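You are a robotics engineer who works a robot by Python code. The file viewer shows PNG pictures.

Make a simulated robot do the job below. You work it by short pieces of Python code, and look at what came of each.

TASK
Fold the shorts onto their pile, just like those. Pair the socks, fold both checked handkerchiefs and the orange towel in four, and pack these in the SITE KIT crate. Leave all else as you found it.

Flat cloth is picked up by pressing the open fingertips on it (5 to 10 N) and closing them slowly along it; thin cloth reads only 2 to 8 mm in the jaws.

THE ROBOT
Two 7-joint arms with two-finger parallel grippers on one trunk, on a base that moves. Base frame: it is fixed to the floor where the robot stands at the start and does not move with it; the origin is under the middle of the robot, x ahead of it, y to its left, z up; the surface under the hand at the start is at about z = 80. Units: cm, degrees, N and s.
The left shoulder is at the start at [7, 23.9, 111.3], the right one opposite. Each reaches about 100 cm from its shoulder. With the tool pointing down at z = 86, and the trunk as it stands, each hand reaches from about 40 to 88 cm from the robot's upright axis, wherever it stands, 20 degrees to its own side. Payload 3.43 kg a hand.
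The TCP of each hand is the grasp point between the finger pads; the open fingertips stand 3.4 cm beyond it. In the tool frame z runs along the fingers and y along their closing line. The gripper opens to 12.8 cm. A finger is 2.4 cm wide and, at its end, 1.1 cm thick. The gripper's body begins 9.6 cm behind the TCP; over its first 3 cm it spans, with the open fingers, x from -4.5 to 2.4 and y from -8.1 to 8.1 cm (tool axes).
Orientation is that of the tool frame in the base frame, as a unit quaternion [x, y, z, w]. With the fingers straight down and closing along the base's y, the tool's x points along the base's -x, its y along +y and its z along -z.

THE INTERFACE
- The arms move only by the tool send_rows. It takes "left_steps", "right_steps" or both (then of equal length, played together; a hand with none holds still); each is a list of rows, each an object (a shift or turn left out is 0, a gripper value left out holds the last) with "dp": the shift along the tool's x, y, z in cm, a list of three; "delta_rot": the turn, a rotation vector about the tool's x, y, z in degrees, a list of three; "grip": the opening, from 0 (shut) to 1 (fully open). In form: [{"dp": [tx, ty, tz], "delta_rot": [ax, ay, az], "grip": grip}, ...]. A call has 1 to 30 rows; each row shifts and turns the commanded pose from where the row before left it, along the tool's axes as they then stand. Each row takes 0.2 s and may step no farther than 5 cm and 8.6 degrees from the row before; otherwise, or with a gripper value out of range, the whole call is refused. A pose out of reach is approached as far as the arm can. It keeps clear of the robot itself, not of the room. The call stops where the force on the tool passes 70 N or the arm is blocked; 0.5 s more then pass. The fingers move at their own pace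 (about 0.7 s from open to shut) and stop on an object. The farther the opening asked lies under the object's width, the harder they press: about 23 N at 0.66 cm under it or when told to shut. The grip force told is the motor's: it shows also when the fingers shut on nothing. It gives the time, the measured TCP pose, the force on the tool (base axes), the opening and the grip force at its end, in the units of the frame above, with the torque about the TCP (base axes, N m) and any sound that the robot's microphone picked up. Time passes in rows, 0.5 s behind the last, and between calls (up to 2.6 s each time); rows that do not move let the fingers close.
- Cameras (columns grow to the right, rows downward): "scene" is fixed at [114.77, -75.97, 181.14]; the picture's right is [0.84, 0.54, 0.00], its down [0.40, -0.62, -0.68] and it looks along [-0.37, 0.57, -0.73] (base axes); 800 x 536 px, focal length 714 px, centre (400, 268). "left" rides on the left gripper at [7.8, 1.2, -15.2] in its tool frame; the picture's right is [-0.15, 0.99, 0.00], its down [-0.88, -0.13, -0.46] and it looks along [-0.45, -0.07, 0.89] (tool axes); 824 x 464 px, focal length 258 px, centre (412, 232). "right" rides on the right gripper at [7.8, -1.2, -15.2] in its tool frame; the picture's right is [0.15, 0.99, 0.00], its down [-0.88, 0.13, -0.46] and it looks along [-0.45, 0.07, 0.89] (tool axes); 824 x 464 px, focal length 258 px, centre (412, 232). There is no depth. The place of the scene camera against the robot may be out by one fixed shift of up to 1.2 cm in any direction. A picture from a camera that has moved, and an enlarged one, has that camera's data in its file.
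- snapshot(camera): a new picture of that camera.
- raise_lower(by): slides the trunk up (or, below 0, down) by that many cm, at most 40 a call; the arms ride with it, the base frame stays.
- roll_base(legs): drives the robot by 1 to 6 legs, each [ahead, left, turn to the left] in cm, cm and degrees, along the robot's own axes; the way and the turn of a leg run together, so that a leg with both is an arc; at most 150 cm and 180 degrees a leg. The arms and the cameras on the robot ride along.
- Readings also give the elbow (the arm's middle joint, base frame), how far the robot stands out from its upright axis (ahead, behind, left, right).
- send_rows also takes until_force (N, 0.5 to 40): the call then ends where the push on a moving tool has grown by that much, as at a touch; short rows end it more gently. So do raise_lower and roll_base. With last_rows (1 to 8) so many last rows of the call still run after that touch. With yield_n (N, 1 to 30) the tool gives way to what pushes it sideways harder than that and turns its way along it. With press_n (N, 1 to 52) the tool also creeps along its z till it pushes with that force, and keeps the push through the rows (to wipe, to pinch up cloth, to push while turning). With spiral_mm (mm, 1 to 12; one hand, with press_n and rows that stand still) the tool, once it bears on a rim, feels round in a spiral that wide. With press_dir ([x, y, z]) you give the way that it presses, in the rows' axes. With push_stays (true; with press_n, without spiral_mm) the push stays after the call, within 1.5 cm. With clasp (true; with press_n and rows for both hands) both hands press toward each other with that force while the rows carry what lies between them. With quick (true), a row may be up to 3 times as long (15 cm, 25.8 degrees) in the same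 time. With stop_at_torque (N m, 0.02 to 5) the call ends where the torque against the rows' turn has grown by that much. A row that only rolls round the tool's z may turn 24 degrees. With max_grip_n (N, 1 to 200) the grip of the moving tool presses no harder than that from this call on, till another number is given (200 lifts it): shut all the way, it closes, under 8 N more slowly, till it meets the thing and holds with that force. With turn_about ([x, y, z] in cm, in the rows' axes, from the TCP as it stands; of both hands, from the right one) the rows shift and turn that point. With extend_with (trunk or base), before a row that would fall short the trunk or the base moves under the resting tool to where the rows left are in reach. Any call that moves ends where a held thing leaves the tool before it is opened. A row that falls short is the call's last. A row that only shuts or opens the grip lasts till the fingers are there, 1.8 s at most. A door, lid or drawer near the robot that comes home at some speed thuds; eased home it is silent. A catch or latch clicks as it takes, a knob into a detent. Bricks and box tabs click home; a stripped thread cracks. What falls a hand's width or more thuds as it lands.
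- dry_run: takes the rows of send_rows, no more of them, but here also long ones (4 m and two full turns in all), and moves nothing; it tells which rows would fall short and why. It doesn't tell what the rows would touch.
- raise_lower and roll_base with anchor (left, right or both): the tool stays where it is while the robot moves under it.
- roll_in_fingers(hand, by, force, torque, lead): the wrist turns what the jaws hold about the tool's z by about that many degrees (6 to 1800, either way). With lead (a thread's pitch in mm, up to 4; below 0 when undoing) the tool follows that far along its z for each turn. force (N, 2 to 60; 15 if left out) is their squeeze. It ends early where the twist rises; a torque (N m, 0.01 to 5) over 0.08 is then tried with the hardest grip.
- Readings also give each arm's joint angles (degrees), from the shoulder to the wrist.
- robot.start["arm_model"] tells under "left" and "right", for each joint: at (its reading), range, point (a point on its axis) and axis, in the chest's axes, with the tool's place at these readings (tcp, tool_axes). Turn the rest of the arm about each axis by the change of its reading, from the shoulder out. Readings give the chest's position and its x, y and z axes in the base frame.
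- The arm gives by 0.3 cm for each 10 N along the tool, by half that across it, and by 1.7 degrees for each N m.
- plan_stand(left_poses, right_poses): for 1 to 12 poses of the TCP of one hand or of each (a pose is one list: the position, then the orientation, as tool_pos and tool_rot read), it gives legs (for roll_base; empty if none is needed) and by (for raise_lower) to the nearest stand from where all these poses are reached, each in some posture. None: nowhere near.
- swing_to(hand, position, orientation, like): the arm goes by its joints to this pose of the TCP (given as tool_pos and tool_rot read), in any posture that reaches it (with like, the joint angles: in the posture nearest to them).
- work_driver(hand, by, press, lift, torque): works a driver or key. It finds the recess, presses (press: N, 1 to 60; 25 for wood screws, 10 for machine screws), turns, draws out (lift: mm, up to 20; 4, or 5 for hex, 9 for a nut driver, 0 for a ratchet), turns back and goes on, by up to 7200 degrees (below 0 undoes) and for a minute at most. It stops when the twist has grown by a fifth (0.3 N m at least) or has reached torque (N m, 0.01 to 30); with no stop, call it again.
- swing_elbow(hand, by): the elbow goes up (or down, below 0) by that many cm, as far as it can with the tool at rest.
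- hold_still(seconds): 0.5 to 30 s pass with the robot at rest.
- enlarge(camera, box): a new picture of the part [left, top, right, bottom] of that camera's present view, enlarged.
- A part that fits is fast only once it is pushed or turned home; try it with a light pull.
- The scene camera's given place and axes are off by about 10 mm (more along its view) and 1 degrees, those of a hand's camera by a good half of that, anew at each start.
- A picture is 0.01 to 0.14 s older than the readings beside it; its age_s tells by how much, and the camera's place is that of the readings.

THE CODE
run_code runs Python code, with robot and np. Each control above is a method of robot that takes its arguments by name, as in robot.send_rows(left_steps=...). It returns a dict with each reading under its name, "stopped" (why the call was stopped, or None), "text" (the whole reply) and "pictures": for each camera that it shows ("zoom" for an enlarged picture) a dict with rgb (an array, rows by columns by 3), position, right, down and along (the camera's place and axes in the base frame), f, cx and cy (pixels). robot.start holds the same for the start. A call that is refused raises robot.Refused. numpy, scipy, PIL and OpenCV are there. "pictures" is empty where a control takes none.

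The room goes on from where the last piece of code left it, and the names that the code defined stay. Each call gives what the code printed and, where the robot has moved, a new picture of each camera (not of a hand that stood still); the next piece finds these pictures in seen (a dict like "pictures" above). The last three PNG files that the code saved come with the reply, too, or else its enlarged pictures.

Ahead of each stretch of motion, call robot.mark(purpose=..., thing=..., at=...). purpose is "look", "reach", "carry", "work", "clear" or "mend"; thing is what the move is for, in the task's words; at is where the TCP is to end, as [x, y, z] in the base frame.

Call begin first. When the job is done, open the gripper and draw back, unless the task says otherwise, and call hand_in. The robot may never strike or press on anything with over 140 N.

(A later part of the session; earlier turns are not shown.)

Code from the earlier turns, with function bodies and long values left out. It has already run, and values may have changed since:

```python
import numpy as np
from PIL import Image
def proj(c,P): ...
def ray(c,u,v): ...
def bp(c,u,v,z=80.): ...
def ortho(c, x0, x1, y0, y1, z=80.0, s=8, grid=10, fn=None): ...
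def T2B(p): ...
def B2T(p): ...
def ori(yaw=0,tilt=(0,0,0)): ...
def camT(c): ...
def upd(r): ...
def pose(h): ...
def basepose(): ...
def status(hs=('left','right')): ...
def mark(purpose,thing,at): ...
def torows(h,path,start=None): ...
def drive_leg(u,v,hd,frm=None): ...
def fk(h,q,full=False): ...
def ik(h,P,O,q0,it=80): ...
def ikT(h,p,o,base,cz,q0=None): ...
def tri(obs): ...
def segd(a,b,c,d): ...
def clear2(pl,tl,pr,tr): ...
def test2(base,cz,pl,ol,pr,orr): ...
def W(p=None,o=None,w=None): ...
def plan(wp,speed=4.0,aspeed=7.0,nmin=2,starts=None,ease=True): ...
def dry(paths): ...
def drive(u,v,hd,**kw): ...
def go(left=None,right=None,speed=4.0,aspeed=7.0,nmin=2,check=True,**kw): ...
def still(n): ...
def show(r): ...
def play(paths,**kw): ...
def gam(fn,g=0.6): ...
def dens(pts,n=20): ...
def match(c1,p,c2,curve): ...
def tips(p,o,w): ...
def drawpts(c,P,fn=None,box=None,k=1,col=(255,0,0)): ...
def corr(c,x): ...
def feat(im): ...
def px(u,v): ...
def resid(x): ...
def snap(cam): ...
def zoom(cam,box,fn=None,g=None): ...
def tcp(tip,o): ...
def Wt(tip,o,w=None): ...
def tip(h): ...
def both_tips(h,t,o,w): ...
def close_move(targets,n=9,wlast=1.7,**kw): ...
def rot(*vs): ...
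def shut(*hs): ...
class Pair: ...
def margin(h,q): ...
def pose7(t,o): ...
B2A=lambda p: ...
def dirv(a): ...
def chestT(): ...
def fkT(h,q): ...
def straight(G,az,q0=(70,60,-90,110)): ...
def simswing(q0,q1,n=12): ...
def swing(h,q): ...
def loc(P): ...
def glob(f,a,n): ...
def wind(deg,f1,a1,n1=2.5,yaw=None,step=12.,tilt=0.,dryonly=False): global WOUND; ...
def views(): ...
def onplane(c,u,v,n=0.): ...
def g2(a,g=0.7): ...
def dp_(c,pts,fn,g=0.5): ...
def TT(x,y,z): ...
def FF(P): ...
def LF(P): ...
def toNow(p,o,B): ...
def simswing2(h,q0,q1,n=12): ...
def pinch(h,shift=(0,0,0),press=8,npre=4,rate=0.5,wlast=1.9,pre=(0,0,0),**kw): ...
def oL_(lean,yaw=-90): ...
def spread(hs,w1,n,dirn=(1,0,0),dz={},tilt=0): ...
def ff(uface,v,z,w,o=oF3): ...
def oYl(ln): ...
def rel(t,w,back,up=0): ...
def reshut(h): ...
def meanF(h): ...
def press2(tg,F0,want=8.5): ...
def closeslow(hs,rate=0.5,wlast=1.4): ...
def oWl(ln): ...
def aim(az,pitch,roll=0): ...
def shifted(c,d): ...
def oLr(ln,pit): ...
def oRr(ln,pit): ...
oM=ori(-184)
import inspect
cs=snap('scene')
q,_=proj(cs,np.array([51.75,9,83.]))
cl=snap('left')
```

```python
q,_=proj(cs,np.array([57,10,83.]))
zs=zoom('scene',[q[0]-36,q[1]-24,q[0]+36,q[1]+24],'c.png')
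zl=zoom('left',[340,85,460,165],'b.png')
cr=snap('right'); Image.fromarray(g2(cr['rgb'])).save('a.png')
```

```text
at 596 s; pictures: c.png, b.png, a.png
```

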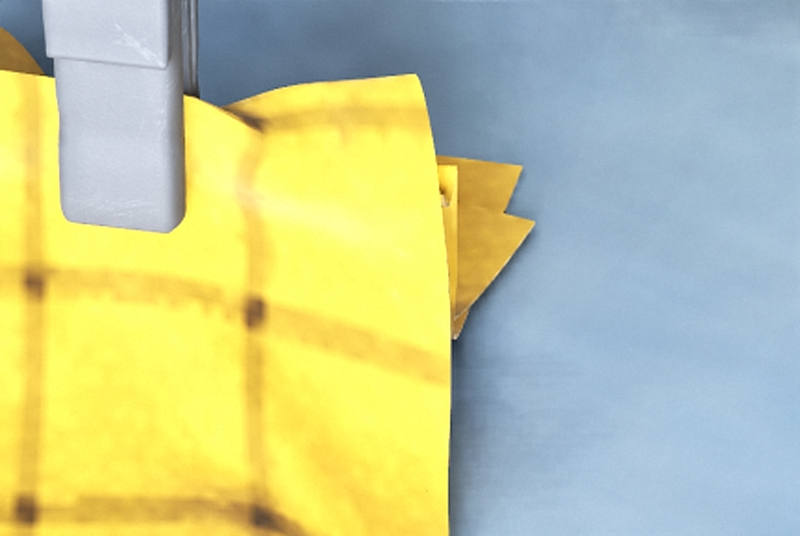

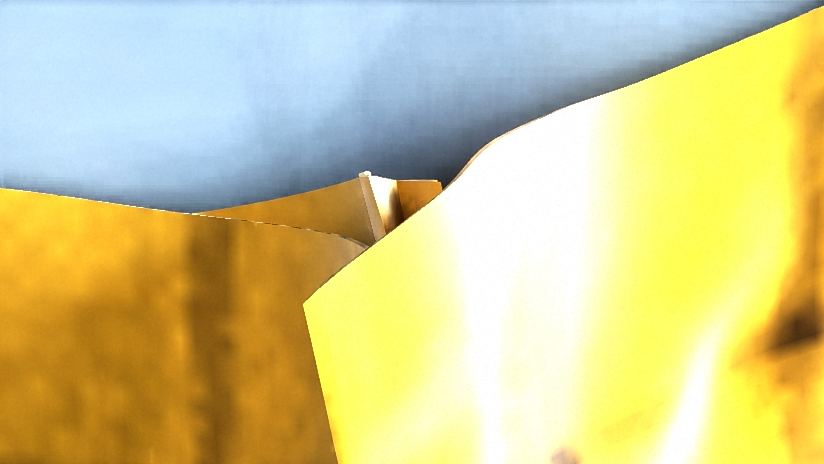

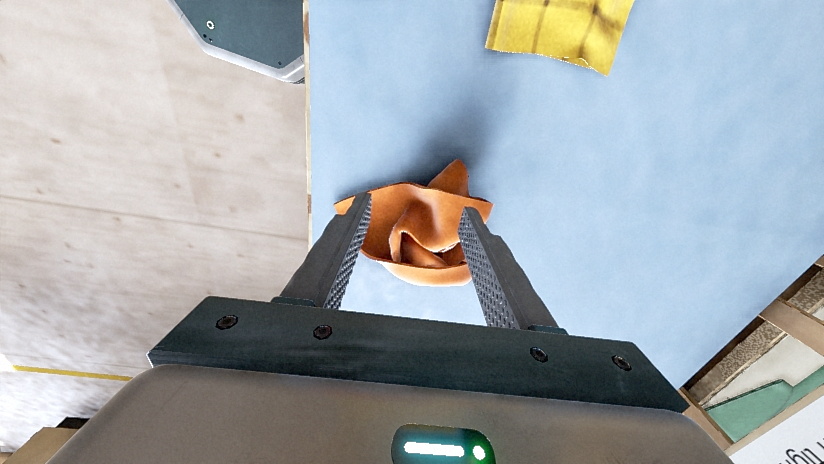

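```python
print('lower ridge',tri([(zs,457,167),(zl,365,173)]))
print('upper ridge',tri([(zs,416,75),(zl,304,305)]))
print('tip',tip('left'))
```

```text
lower ridge (array([58.37,  8.95, 86.52]), [0.15, 0.15])
upper ridge (array([57.43,  9.69, 88.13]), [0.12, 0.12])
tip [51.70166     9.07568802 85.0100136 ]
at 596 s; pictures: none, as the robot has not moved
```

```python
mark('carry','yellow checked handkerchief',(69.6,46.5,87))
go(left=[Wt((51.9,9.3,92),oM,0),Wt((53.5,11.5,99),ori(-176),0)],speed=2.0)
status(['left'])
cs=snap('scene'); q,_=proj(cs,np.array([53.5,11.5,95.]))
zs=zoom('scene',[q[0]-80,q[1]-54,q[0]+80,q[1]+54],'c.png')
cl=snap('left'); zl=zoom('left',[280,80,560,300],'b.png')
```

```text
left p [ 53.56  11.51 102.4 ] z [ 0. -0. -1.] y [ 0.06 -1.    0.  ] open 0.36 gf 1.8 F [ 0.9 -1.  -1. ] q [101.3, 14.1, -107.7, 92.7, 100.3, -74.7, -91.1] elb [ 47.  44. 134.]
base [-6.5 21.2 -9.7] chest z 127.18 t 598.0 stopped None
at 599 s; pictures: scene, left, c.png, b.png
```

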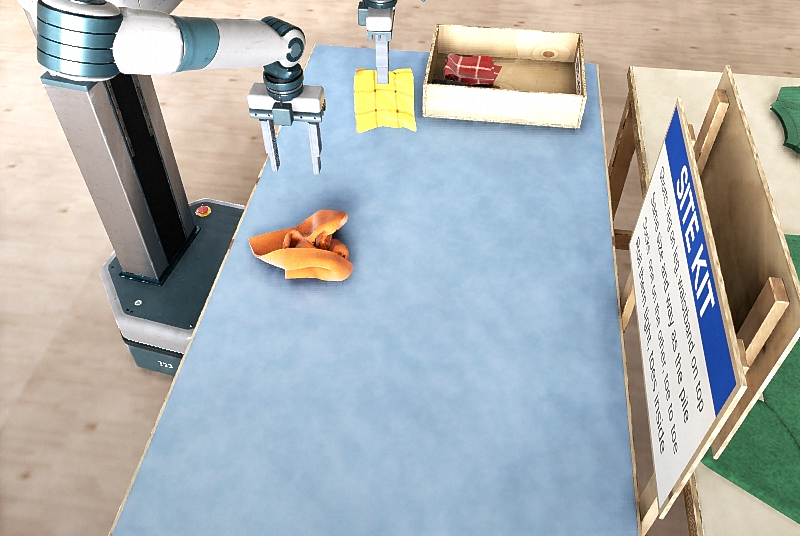

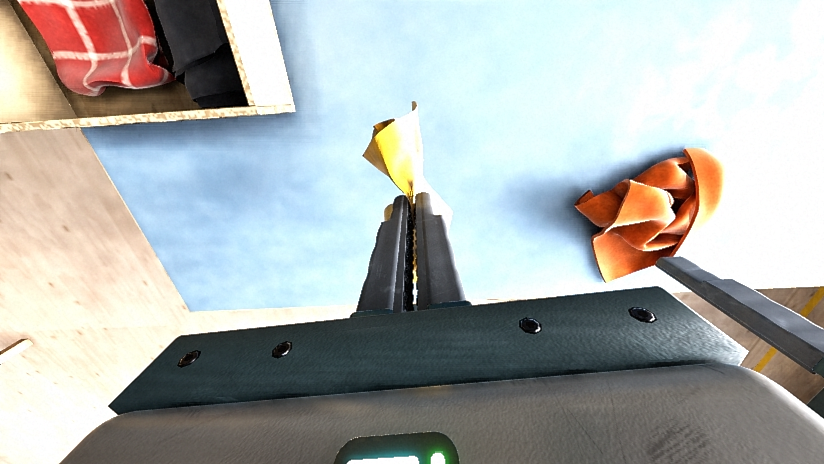

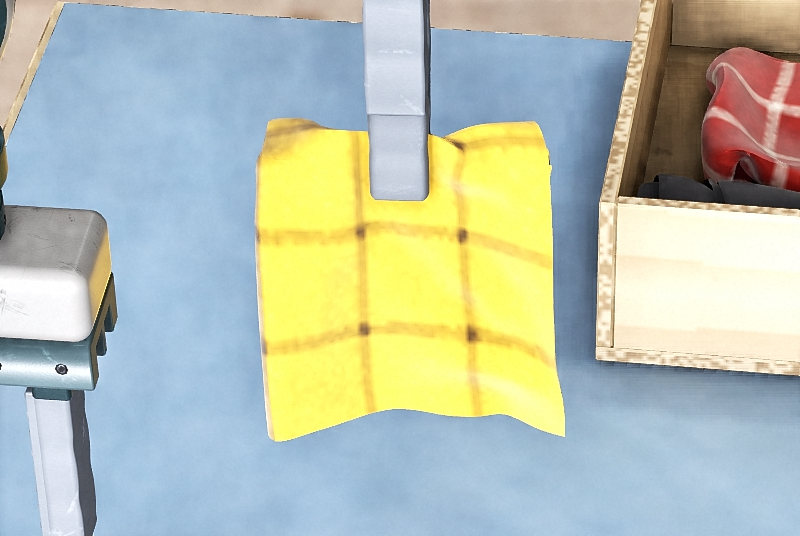

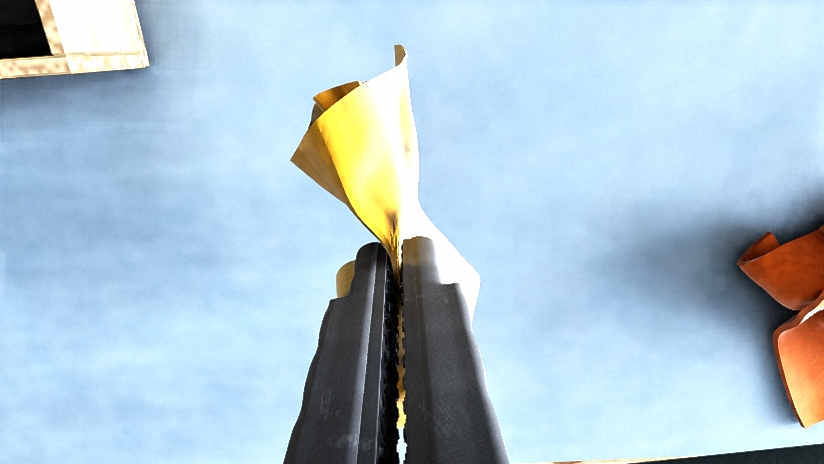

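```python
def onv(c,u,v,V):
    d=ray(c,u,v); return c['position']+d*(V-c['position'][1])/d[1]
print([onv(zs,*p,11.5).round(1) for p in [(275,440),(400,408),(565,436),(270,120),(540,122),(400,200)]])
oK2=oL_(-24)
wp=[Wt((60,19,104),ori(-160)),Wt((76,39,105),oL_(-12,-112)),Wt((85.3,46.4,96.5),oK2)]
print(dry(plan({'left':wp+[Wt((82.8,46.4,91.8),oK2),Wt((69.6,46.4,83.8),oK2)]},3.5,7)))
```

```text
[array([47.3, 11.5, 85.4]), array([53.2, 11.5, 87.7]), array([60.6, 11.5, 86.8]), array([ 47.9,  11.5, 102. ]), array([ 59.4,  11.5, 102.7]), array([53.4, 11.5, 98.5])]
every row is in reach
at 599 s; pictures: scene
```

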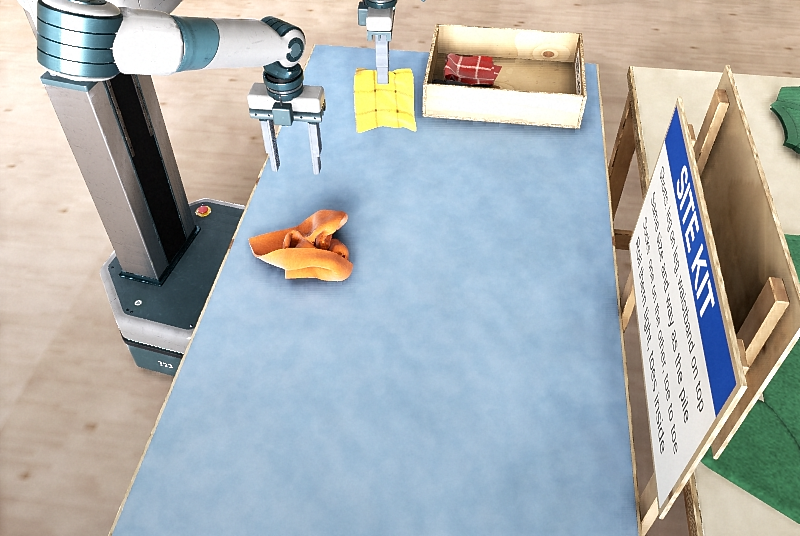

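```python
go(left=[Wt((60,19,104),ori(-160)),Wt((76,39,105),oL_(-12,-112)),Wt((85.0,45.6,96.0),oK2)],speed=3.2)
status(['left'])
cs=snap('scene'); q,_=proj(cs,np.array([78,44,89.]))
zs=zoom('scene',[q[0]-90,q[1]-50,q[0]+90,q[1]+70],'c.png')
cl=snap('left'); Image.fromarray(g2(cl['rgb'])).save('b.png')
```

```text
left p [83.58 45.8  99.04] z [ 0.4  -0.   -0.91] y [ 0.91 -0.    0.4 ] open 0.36 gf 2.6 F [-0.4 -1.5 -0.7] q [96.1, 36.5, -115.6, 61.9, 89.8, -53.5, -51.1] elb [ 44.  60. 130.]
base [-6.5 21.2 -9.7] chest z 127.38 t 602.6 stopped None
at 603 s; pictures: scene, left, c.png, b.png
```

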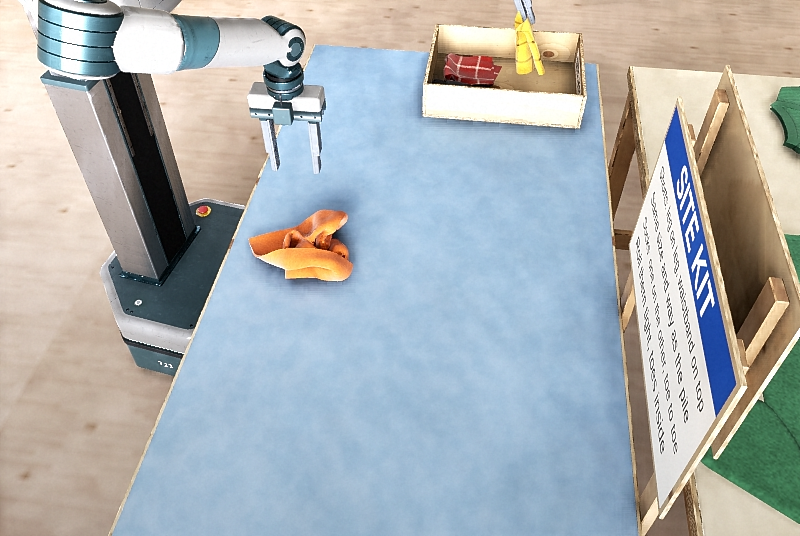

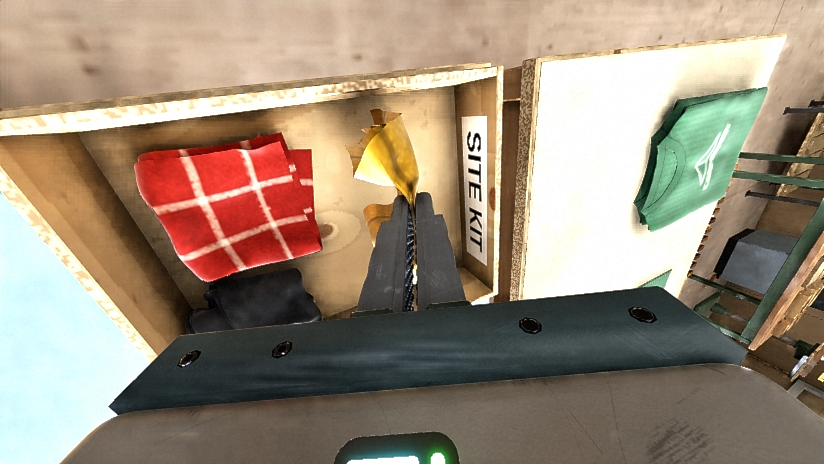

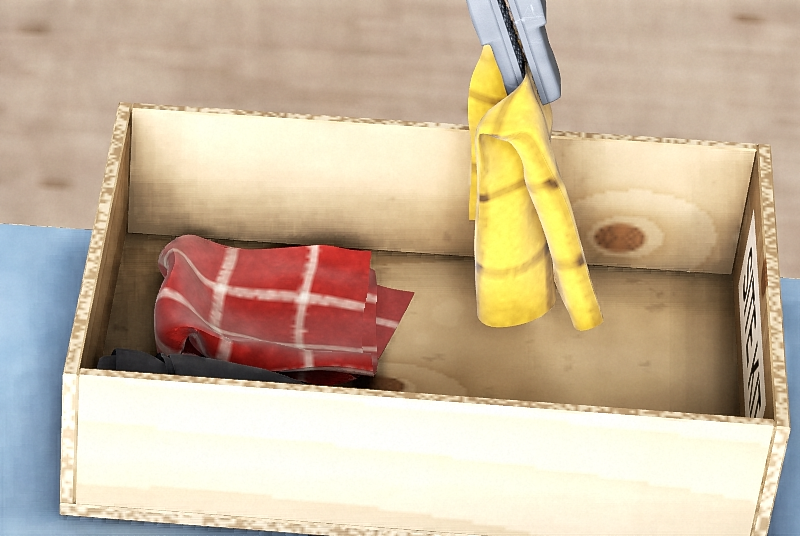

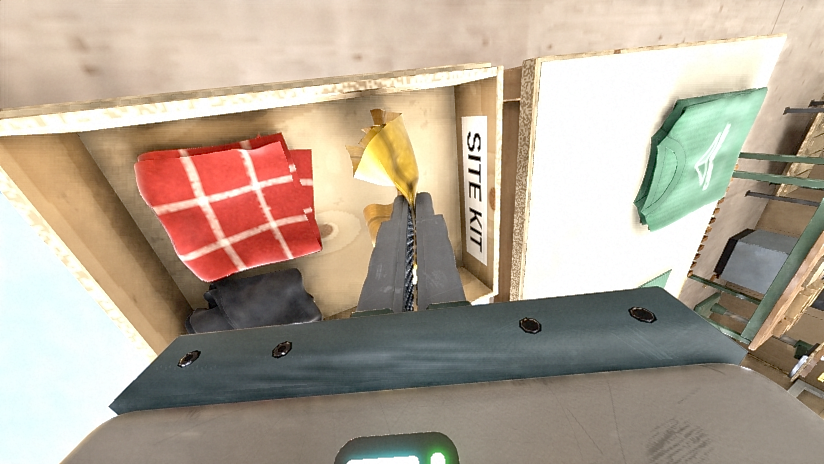

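```python
V=45.6
go(left=[Wt((84.2,V,93.6),oK2),Wt((82,V,91.6),oK2),Wt((78.5,V,89.6),oK2),Wt((74.3,V,86.8),oK2),Wt((71,V,84.7),oK2),Wt((69.6,V,83.7),oK2)],speed=1.6)
status(['left'])
cs=snap('scene'); q,_=proj(cs,np.array([75,44,85.]))
zs=zoom('scene',[q[0]-60,q[1]-45,q[0]+60,q[1]+35],'c.png')
cl=snap('left'); Image.fromarray(g2(cl['rgb'])).save('b.png')
```

```text
left p [68.24 45.43 86.78] z [ 0.41  0.   -0.91] y [ 0.91 -0.    0.41] open 0.36 gf 2.2 F [ 0.2 -1.2 -1.6] q [91.6, 47.7, -123.1, 95.4, 60.2, -48.2, -15.4] elb [ 40.  68. 126.]
base [-6.5 21.2 -9.7] chest z 127.36 t 607.1 stopped None
at 607 s; pictures: scene, left, c.png, b.png
```

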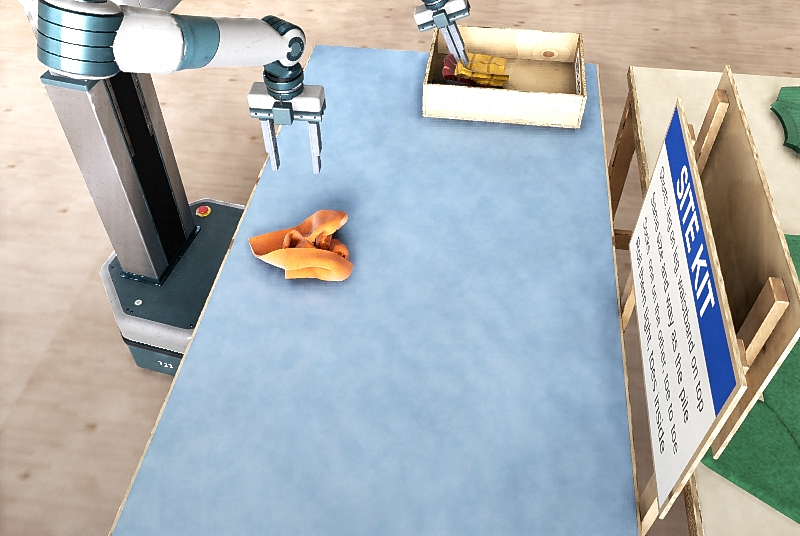

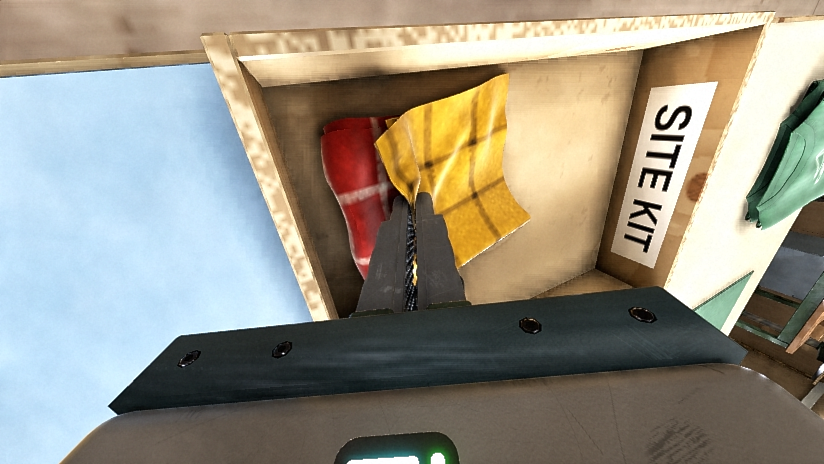

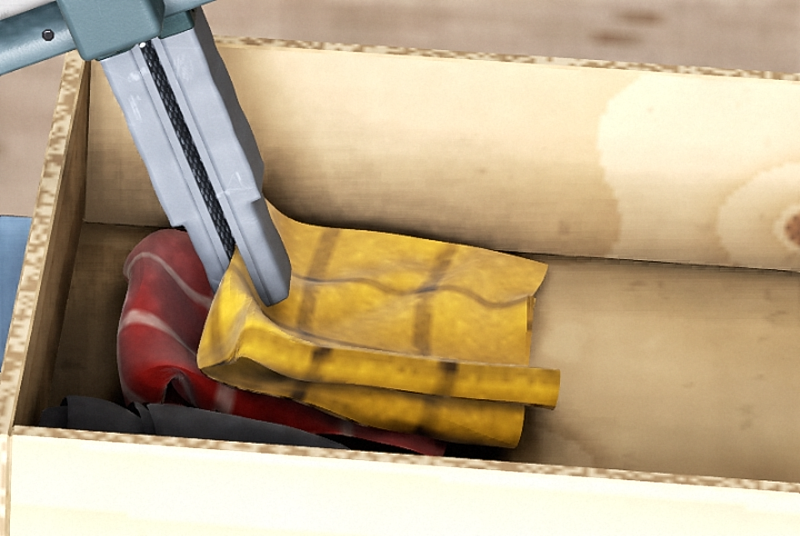

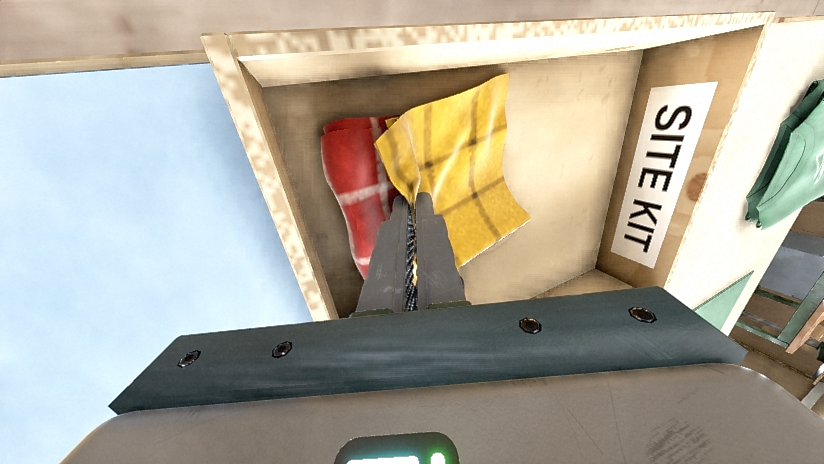

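```python
mark('clear','yellow checked handkerchief',(68,44,102))
go(left=[Wt((69.4,V,83.9),oK2,2.0)],speed=1.0)
go(left=[Wt((67.6,V,87.2),oK2,2.2),Wt((66.8,V-0.5,92),oL_(-16),2.2),Wt((69,V-3,99),oL_(-6),3)],speed=2.2)
status(['left'])
cs=snap('scene'); q,_=proj(cs,np.array([75,44,85.]))
zs=zoom('scene',[q[0]-60,q[1]-45,q[0]+60,q[1]+35],'c.png')
cl=snap('left'); zl=zoom('left',[280,60,600,300],'b.png',0.8)
```

```text
left p [ 68.55  42.66 102.4 ] z [ 0.11  0.   -0.99] y [0.99 0.   0.11] open 2.95 gf 0.0 F [-0.7 -2.7 -2.2] q [105.6, 42.9, -118.1, 86.0, 97.9, -69.6, -40.3] elb [ 41.  65. 135.]
base [-6.5 21.2 -9.7] chest z 127.3 t 610.2 stopped None
at 610 s; pictures: scene, left, c.png, b.png
```

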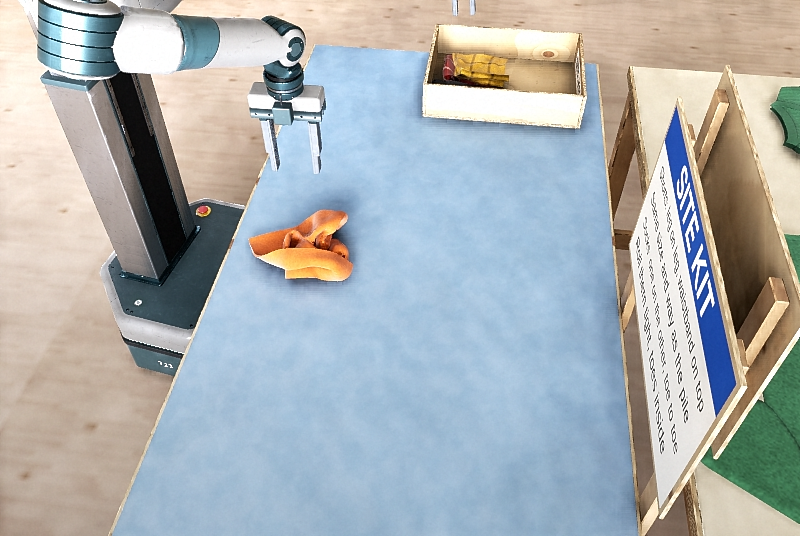

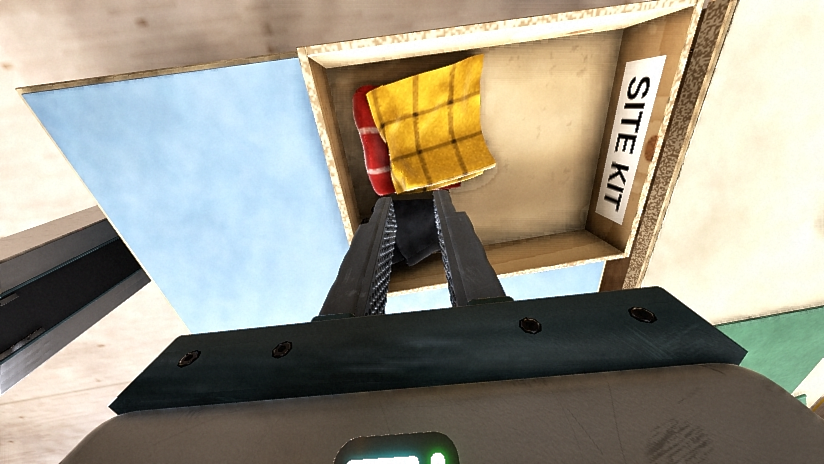

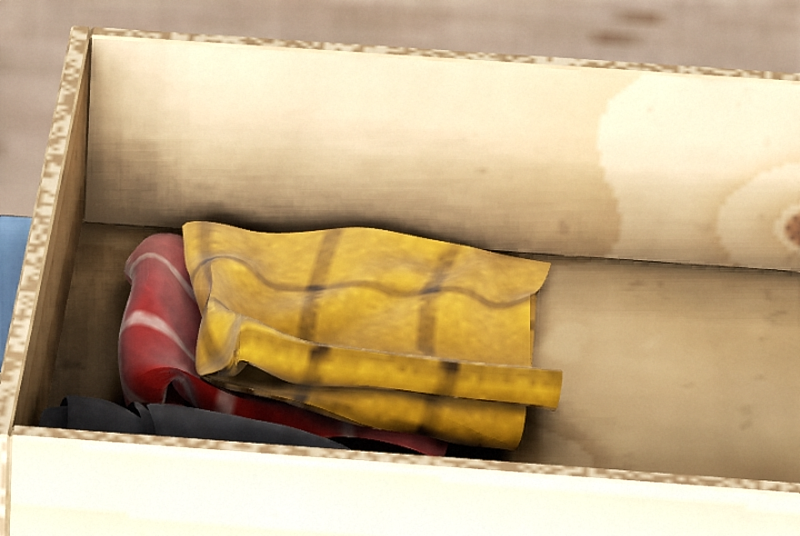

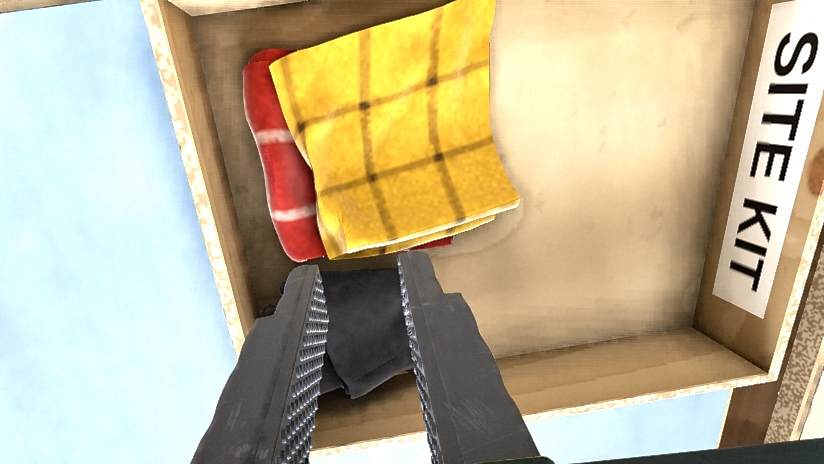

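```python
for a,b in [((316,289),(364,105)),((428,290),(433,81)),((320,352),(373,177)),((447,370),(440,157)),((562,372),(520,197)),((183,223),(270,63)),((200,374),(329,259))]:
    print(tri([(zs,*a),(zl,*b)]))
q,_=proj(cs,np.array([41,-20,82.]))
zo=zoom('scene',[q[0]-69,q[1]-46,q[0]+69,q[1]+46],'c.png')
cr=snap('right'); zr=zoom('right',[320,140,520,300],'b.png',0.8)
```

```text
(array([71.65, 48.43, 82.66]), [0.09, 0.09])
(array([76.12, 49.14, 82.53]), [0.2, 0.2])
(array([71.85, 43.93, 82.62]), [0.1, 0.1])
(array([76.75, 44.39, 81.87]), [0.13, 0.13])
(array([81.26, 41.27, 84.12]), [0.14, 0.14])
(array([66.24, 51.53, 83.34]), [0.16, 0.16])
(array([67.69, 39.27, 84.26]), [0.14, 0.14])
at 610 s; pictures: c.png, b.png
```

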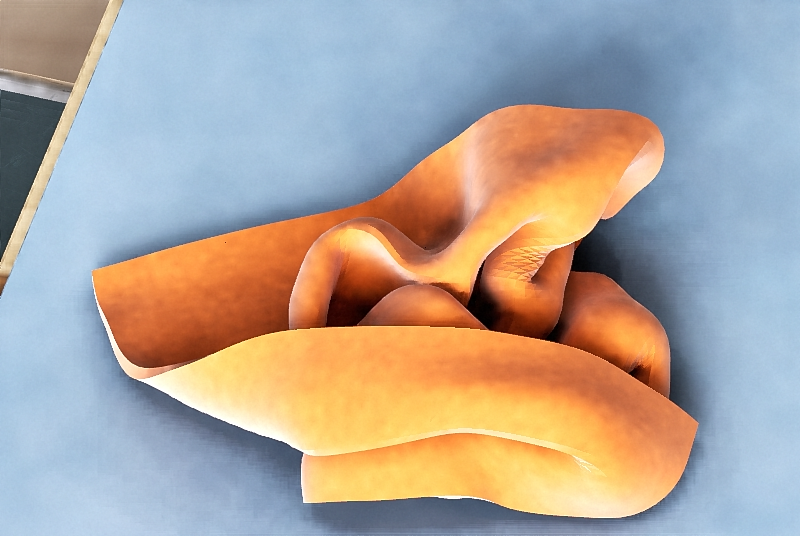

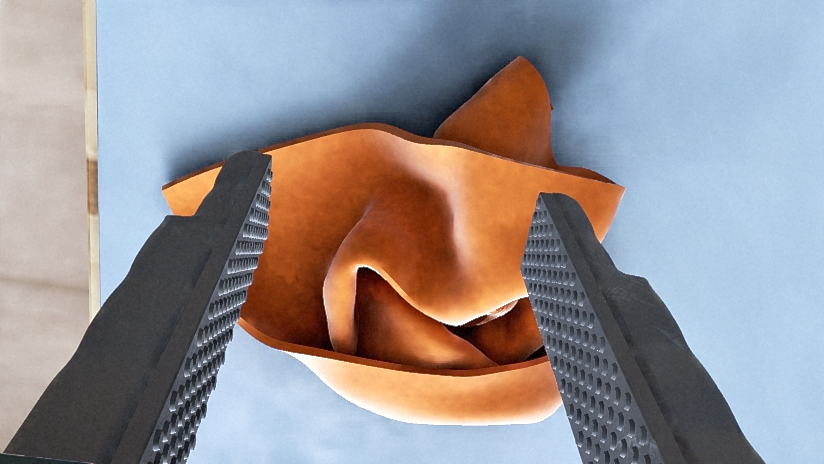

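```python
print('A',tri([(zo,93,271),(zr,163,187)]))
for p in [(93,271),(135,378),(303,502),(303,455),(698,423),(620,518),(663,140),(604,218),(510,105)]:
    print(p,[bp(zo,*p,z).round(1)[:2] for z in (80.3,83,86)])
for p in [(163,187),(372,124),(626,186),(520,57),(553,108),(238,320),(440,372),(440,424)]:
    print('r',p,[bp(zr,*p,z).round(1)[:2] for z in (80.3,83,86)])
z1=zoom('right',[410,150,510,230],'a.png',0.6)
q,_=proj(cs,np.array([47,-13,83.]))
z2=zoom('scene',[q[0]-33,q[1]-22,q[0]+33,q[1]+22],'b.png',0.7)
q,_=proj(cs,np.array([47,-26,82.]))
z3=zoom('scene',[q[0]-42,q[1]-28,q[0]+42,q[1]+28],'c.png',1.2)
```

```text
A (array([ 29.88, -20.19,  80.84]), [0.01, 0.01])
(93, 271) [array([ 29.6, -19.7]), array([ 30.8, -22.3]), array([ 32.1, -25.2])]
(135, 378) [array([ 32.5, -24.6]), array([ 33.5, -27.1]), array([ 34.7, -29.8])]
(303, 502) [array([ 39.5, -29.6]), array([ 40.4, -31.9]), array([ 41.4, -34.5])]
(303, 455) [array([ 39. , -27.5]), array([ 39.9, -29.9]), array([ 40.9, -32.5])]
(698, 423) [array([ 52.1, -24.4]), array([ 52.6, -26.9]), array([ 53.2, -29.7])]
(620, 518) [array([ 50.2, -29. ]), array([ 50.8, -31.4]), array([ 51.5, -34. ])]
(663, 140) [array([ 48.5, -10.7]), array([ 49.1, -13.5]), array([ 49.9, -16.7])]
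(604, 218) [array([ 47.1, -14.9]), array([ 47.8, -17.7]), array([ 48.5, -20.7])]
(510, 105) [array([42.6, -9.4]), array([ 43.4, -12.3]), array([ 44.3, -15.5])]
r (163, 187) [array([ 29.7, -20.4]), array([ 30.5, -19.2]), array([ 31.3, -17.9])]
r (372, 124) [array([ 39.2, -15.9]), array([ 39.1, -15.1]), array([ 39.1, -14.2])]
r (626, 186) [array([ 51.5, -17.1]), array([ 50.5, -16.2]), array([ 49.3, -15.2])]
r (520, 57) [array([ 45.2, -12. ]), array([ 44.6, -11.5]), array([ 44. , -10.9])]
r (553, 108) [array([ 47.2, -14. ]), array([ 46.5, -13.3]), array([ 45.7, -12.6])]
r (238, 320) [array([ 33.7, -27.4]), array([ 34.1, -25.6]), array([ 34.5, -23.7])]
r (440, 372) [array([ 44.7, -29.1]), array([ 44.2, -27.2]), array([ 43.6, -25.1])]
r (440, 424) [array([ 45.3, -32.6]), array([ 44.8, -30.4]), array([ 44.2, -28. ])]
at 610 s; pictures: a.png, b.png, c.png
```

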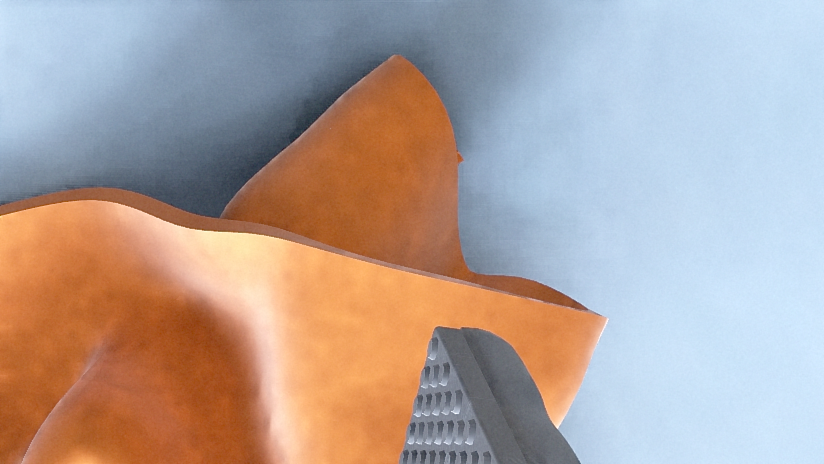

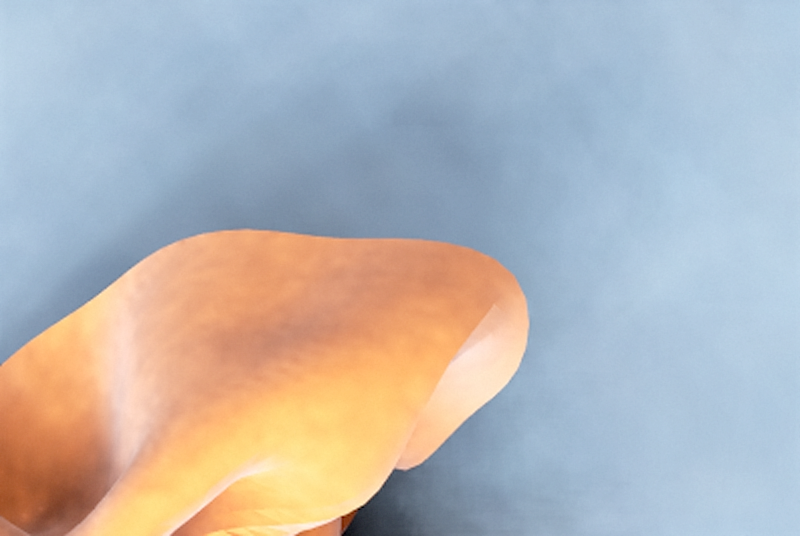

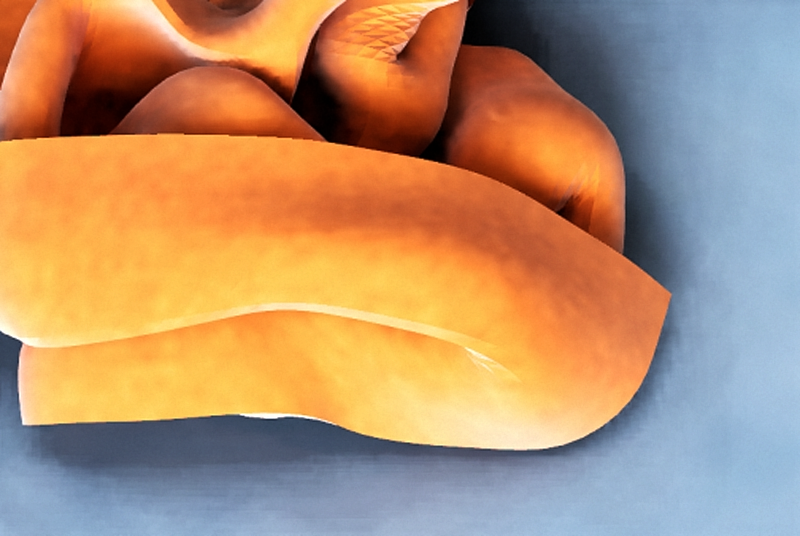

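```python
B=(-9,-24,0)
for h,t,o in [('left',(32,-22,80.3),ori(-62)),('left',(32,-22,92),ori(-62)),('right',(50.5,-26.5,82),ori(0)),('left',(50,-11,135),oL_(-45)),('right',(50,-37,135),oL_(-45)),('left',(42,-11,100),oL_(0)),('right',(42,-37,100),oL_(0)),('left',(70,-11,82),oL_(40)),('right',(70,-37,82),oL_(40))]:
    q,e,pts=ikT(h,tcp(t,o),o,B,127.3); print(h,t,np.round(q),np.round(e,2))
```

```text
left (32, -22, 80.3) [  86.   13. -122.  118.   70.  -64.   49.] 0.02
left (32, -22, 92) [ 100.   14. -116.  125.   84.  -65.   48.] 0.01
right (50.5, -26.5, 82) [  90.   12. -120.   88.  -88.   60. -104.] 0.0
left (50, -11, 135) [ 140.   34. -105.  121.   88.  -78.   -4.] 0.01
right (50, -37, 135) [ 141.   34. -106.  121.  -92.   77.   -4.] 0.0
left (42, -11, 100) [ 109.   31. -116.  118.   98.  -69.   -9.] 0.01
right (42, -37, 100) [ 110.   31. -118.  118.  -81.   67.   -9.] 0.01
left (70, -11, 82) [  77.   -5. -112.    5.  120. -104.  -79.] 14.58
right (70, -37, 82) [  77.   -5. -117.    5.  -55.  104.  -79.] 14.67
at 610 s; pictures: none, as the robot has not moved
```

```python
mark('reach','orange towel',(50.5,-27,98))
drive(-8,-24,0)
status()
go(left=[Wt((42,-9,98),ori(-75),5),Wt((31.5,-20,93),ori(-62),5)],right=[Wt((49,-38,95),ori(-45),5),Wt((53,-28,94),ori(-5),5)],speed=3.5)
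status()
cs=snap('scene'); cl=snap('left'); cr=snap('right')
q,_=proj(cs,np.array([41,-20,82.]))
zo=zoom('scene',[q[0]-69,q[1]-46,q[0]+69,q[1]+46],'c.png')
zl=zoom('left',[330,110,690,320],'a.png',0.75); zr=zoom('right',[290,40,610,280],'b.png',0.75)
```

```text
left p [ 62.43  10.01 102.45] z [ 0.11  0.02 -0.99] y [0.98 0.17 0.11] open 2.95 gf 0.0 F [-0.3 -2.2 -2.4] q [105.6, 42.9, -118.1, 86.0, 97.8, -69.6, -40.2] elb [ 32.  27. 135.]
right p [ 43.98 -50.56  98.02] z [ 0.  0. -1.] y [0.98 0.17 0.  ] open 6.98 gf 0.0 F [-1.   0.6  0.1] q [109.1, 48.3, -125.2, 120.5, -89.5, 66.0, -31.7] elb [ 29. -78. 136.]
base [ -7.3 -24.    0. ] chest z 127.3 t 613.4 stopped None
left p [ 31.49 -19.99  96.35] z [-0.  0. -1.] y [0.88 0.47 0.  ] open 5.04 gf 0.1 F [-0.5 -4.  -1.8] q [101.4, 15.7, -115.7, 131.8, 82.9, -66.2, 52.9] elb [ 41.   9. 134.]
right p [ 53.05 -28.13  97.36] z [-0. -0. -1.] y [ 0.09  1.   -0.  ] open 4.97 gf 0.1 F [-1.2  1.4  2.5] q [99.9, 17.3, -114.1, 95.1, -82.1, 68.6, -100.3] elb [ 41. -57. 133.]
base [ -7.3 -24.    0. ] chest z 127.29 t 617.8 stopped None
at 618 s; pictures: scene, right, left, c.png, a.png, b.png
```

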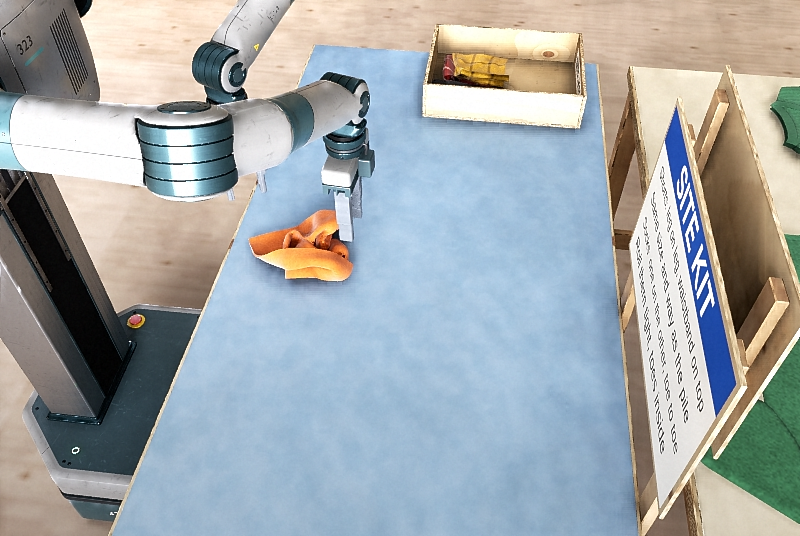

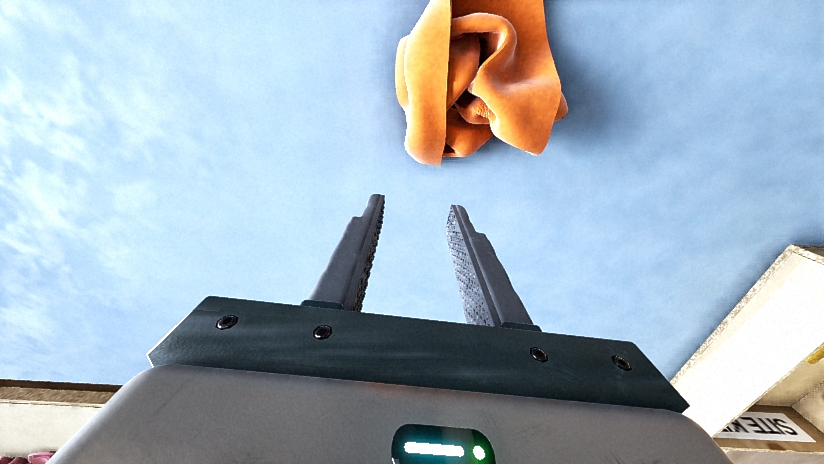

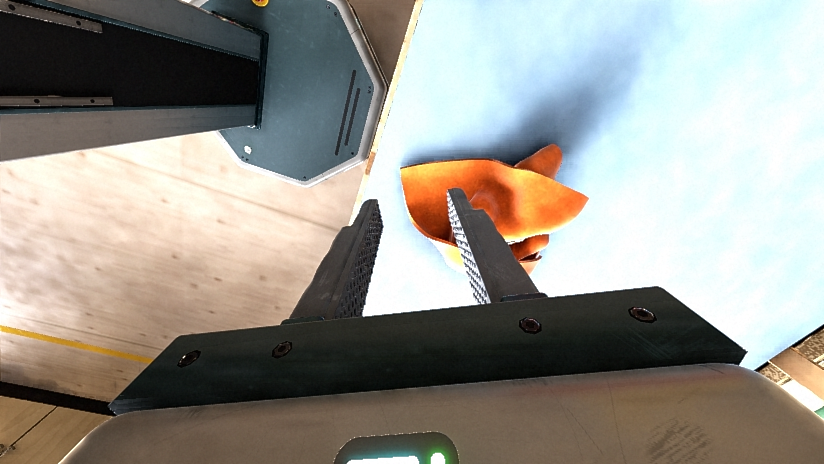

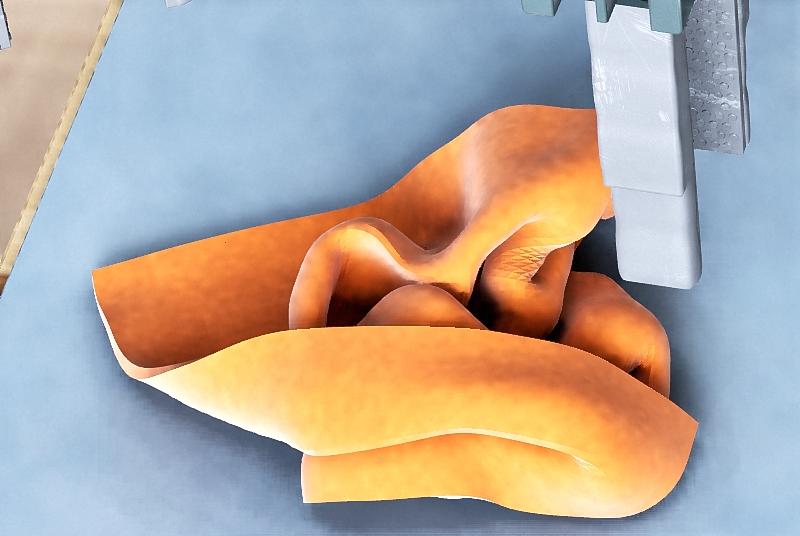

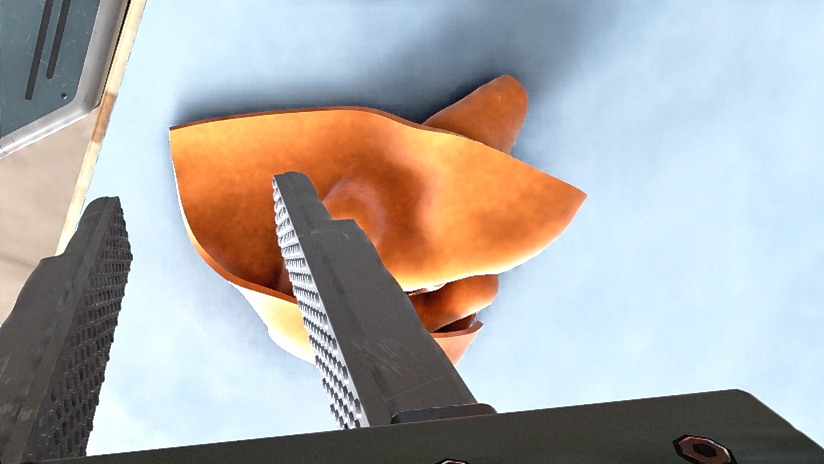

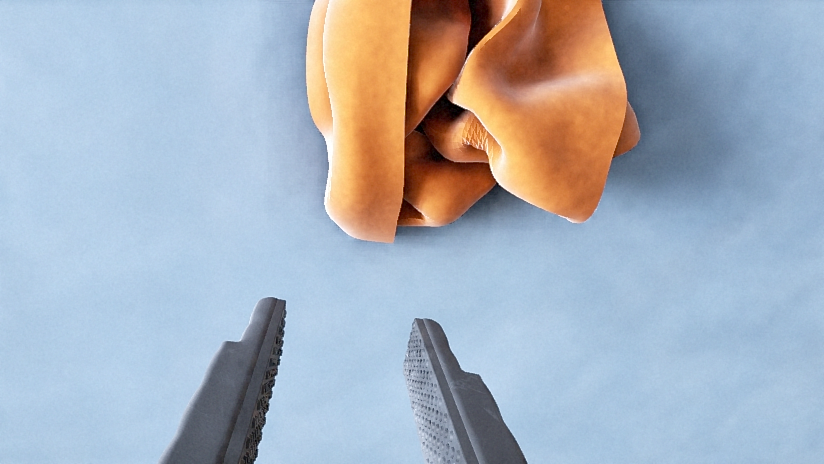

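```python
def dens(P,n=40):
    P=np.array(P,float); return np.concatenate([np.linspace(P[i],P[i+1],n,endpoint=False) for i in range(len(P)-1)]+[P[-1:]])
def curve3(c1,P1,c2,P2):
    D=dens(P2); out=[]
    for p in P1:
        best=min(((tri([(c1,*p),(c2,*q)]),tuple(q)) for q in D),key=lambda x:x[0][1][0]+(0 if 79.5<x[0][0][2]<90 else 9))
        print(p,best[0],np.round(best[1])); out.append(best[0][0])
    return np.array(out)
print('C',tri([(zo,698,423),(zr,394,243),(zl,483,324)]))
print('A',tri([(zo,93,271),(zl,170,129)]))
print('D',tri([(zl,587,196),(zr,587,221)]))
print('AC near C'); curve3(zo,[(660,393),(600,358),(540,338),(480,328),(420,326)],zr,[(394,243),(399,215),(404,180),(406,130),(408,70),(411,0)])
print('C side'); curve3(zo,[(690,460),(670,495),(640,514)],zr,[(394,243),(370,241),(350,236),(335,222),(325,205)])
print('AC near A'); curve3(zo,[(96,300),(105,330),(118,360),(135,378),(160,373),(200,360),(240,340)],zl,[(170,129),(174,170),(181,210),(192,240),(212,265),(238,285),(270,296),(296,303)])
print('long edge near A'); curve3(zo,[(130,260),(180,248),(240,234),(300,219),(360,204)],zl,[(170,129),(220,118),(270,111),(320,108),(360,108),(400,120),(440,130)])
za=zoom('left',[385,150,475,260],'a.png',0.7)
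zc=zoom('right',[395,115,495,175],'b.png',0.6)
zc2=zoom('left',[495,225,565,285],'c.png',0.6)
```

```text
C (array([ 52.19, -25.06,  81.01]), [0.03, 0.08, 0.07])
A (array([ 29.9 , -20.24,  80.9 ]), [0.01, 0.01])
D (array([ 49.39, -15.42,  85.55]), [0.06, 0.06])
AC near C
(660, 393) (array([ 51.02, -25.19,  82.44]), [0.01, 0.01]) [396. 230.]
(600, 358) (array([ 49.1 , -25.28,  83.99]), [0.0, 0.0]) [401. 201.]
(540, 338) (array([ 47.16, -25.39,  84.83]), [0.01, 0.01]) [405. 165.]
(480, 328) (array([ 45.2 , -25.58,  85.25]), [0.01, 0.01]) [406. 122.]
(420, 326) (array([ 43.21, -25.74,  85.27]), [0.0, 0.0]) [408.  76.]
C side
(690, 460) (array([ 52.15, -26.48,  80.64]), [0.0, 0.0]) [372. 241.]
(670, 495) (array([ 51.74, -28.09,  80.61]), [0.0, 0.0]) [347. 233.]
(640, 514) (array([ 50.89, -29.03,  80.59]), [0.0, 0.0]) [333. 219.]
AC near A
(96, 300) (array([ 29.92, -20.52,  79.75]), [0.03, 0.03]) [170. 129.]
(105, 330) (array([ 30.49, -21.73,  79.52]), [0.0, 0.0]) [172. 152.]
(118, 360) (array([ 31.68, -23.92,  80.39]), [0.0, 0.0]) [179. 198.]
(135, 378) (array([ 32.77, -25.33,  81.1 ]), [0.0, 0.0]) [188. 230.]
(160, 373) (array([ 34.  , -26.04,  82.22]), [0.0, 0.0]) [204. 256.]
(200, 360) (array([ 35.64, -26.38,  83.4 ]), [0.0, 0.0]) [230. 279.]
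(240, 340) (array([ 37.08, -26.16,  84.31]), [0.0, 0.0]) [257. 292.]
long edge near A
(130, 260) (array([ 31.02, -19.55,  80.88]), [0.01, 0.01]) [194. 124.]
(180, 248) (array([ 32.58, -18.63,  80.76]), [0.0, 0.0]) [228. 117.]
(240, 234) (array([ 34.48, -17.64,  80.7 ]), [0.02, 0.02]) [268. 111.]
(300, 219) (array([ 36.49, -16.74,  80.81]), [0.01, 0.01]) [310. 109.]
(360, 204) (array([ 38.49, -15.94,  81.  ]), [0.0, 0.0]) [352. 108.]
at 618 s; pictures: a.png, b.png, c.png
```

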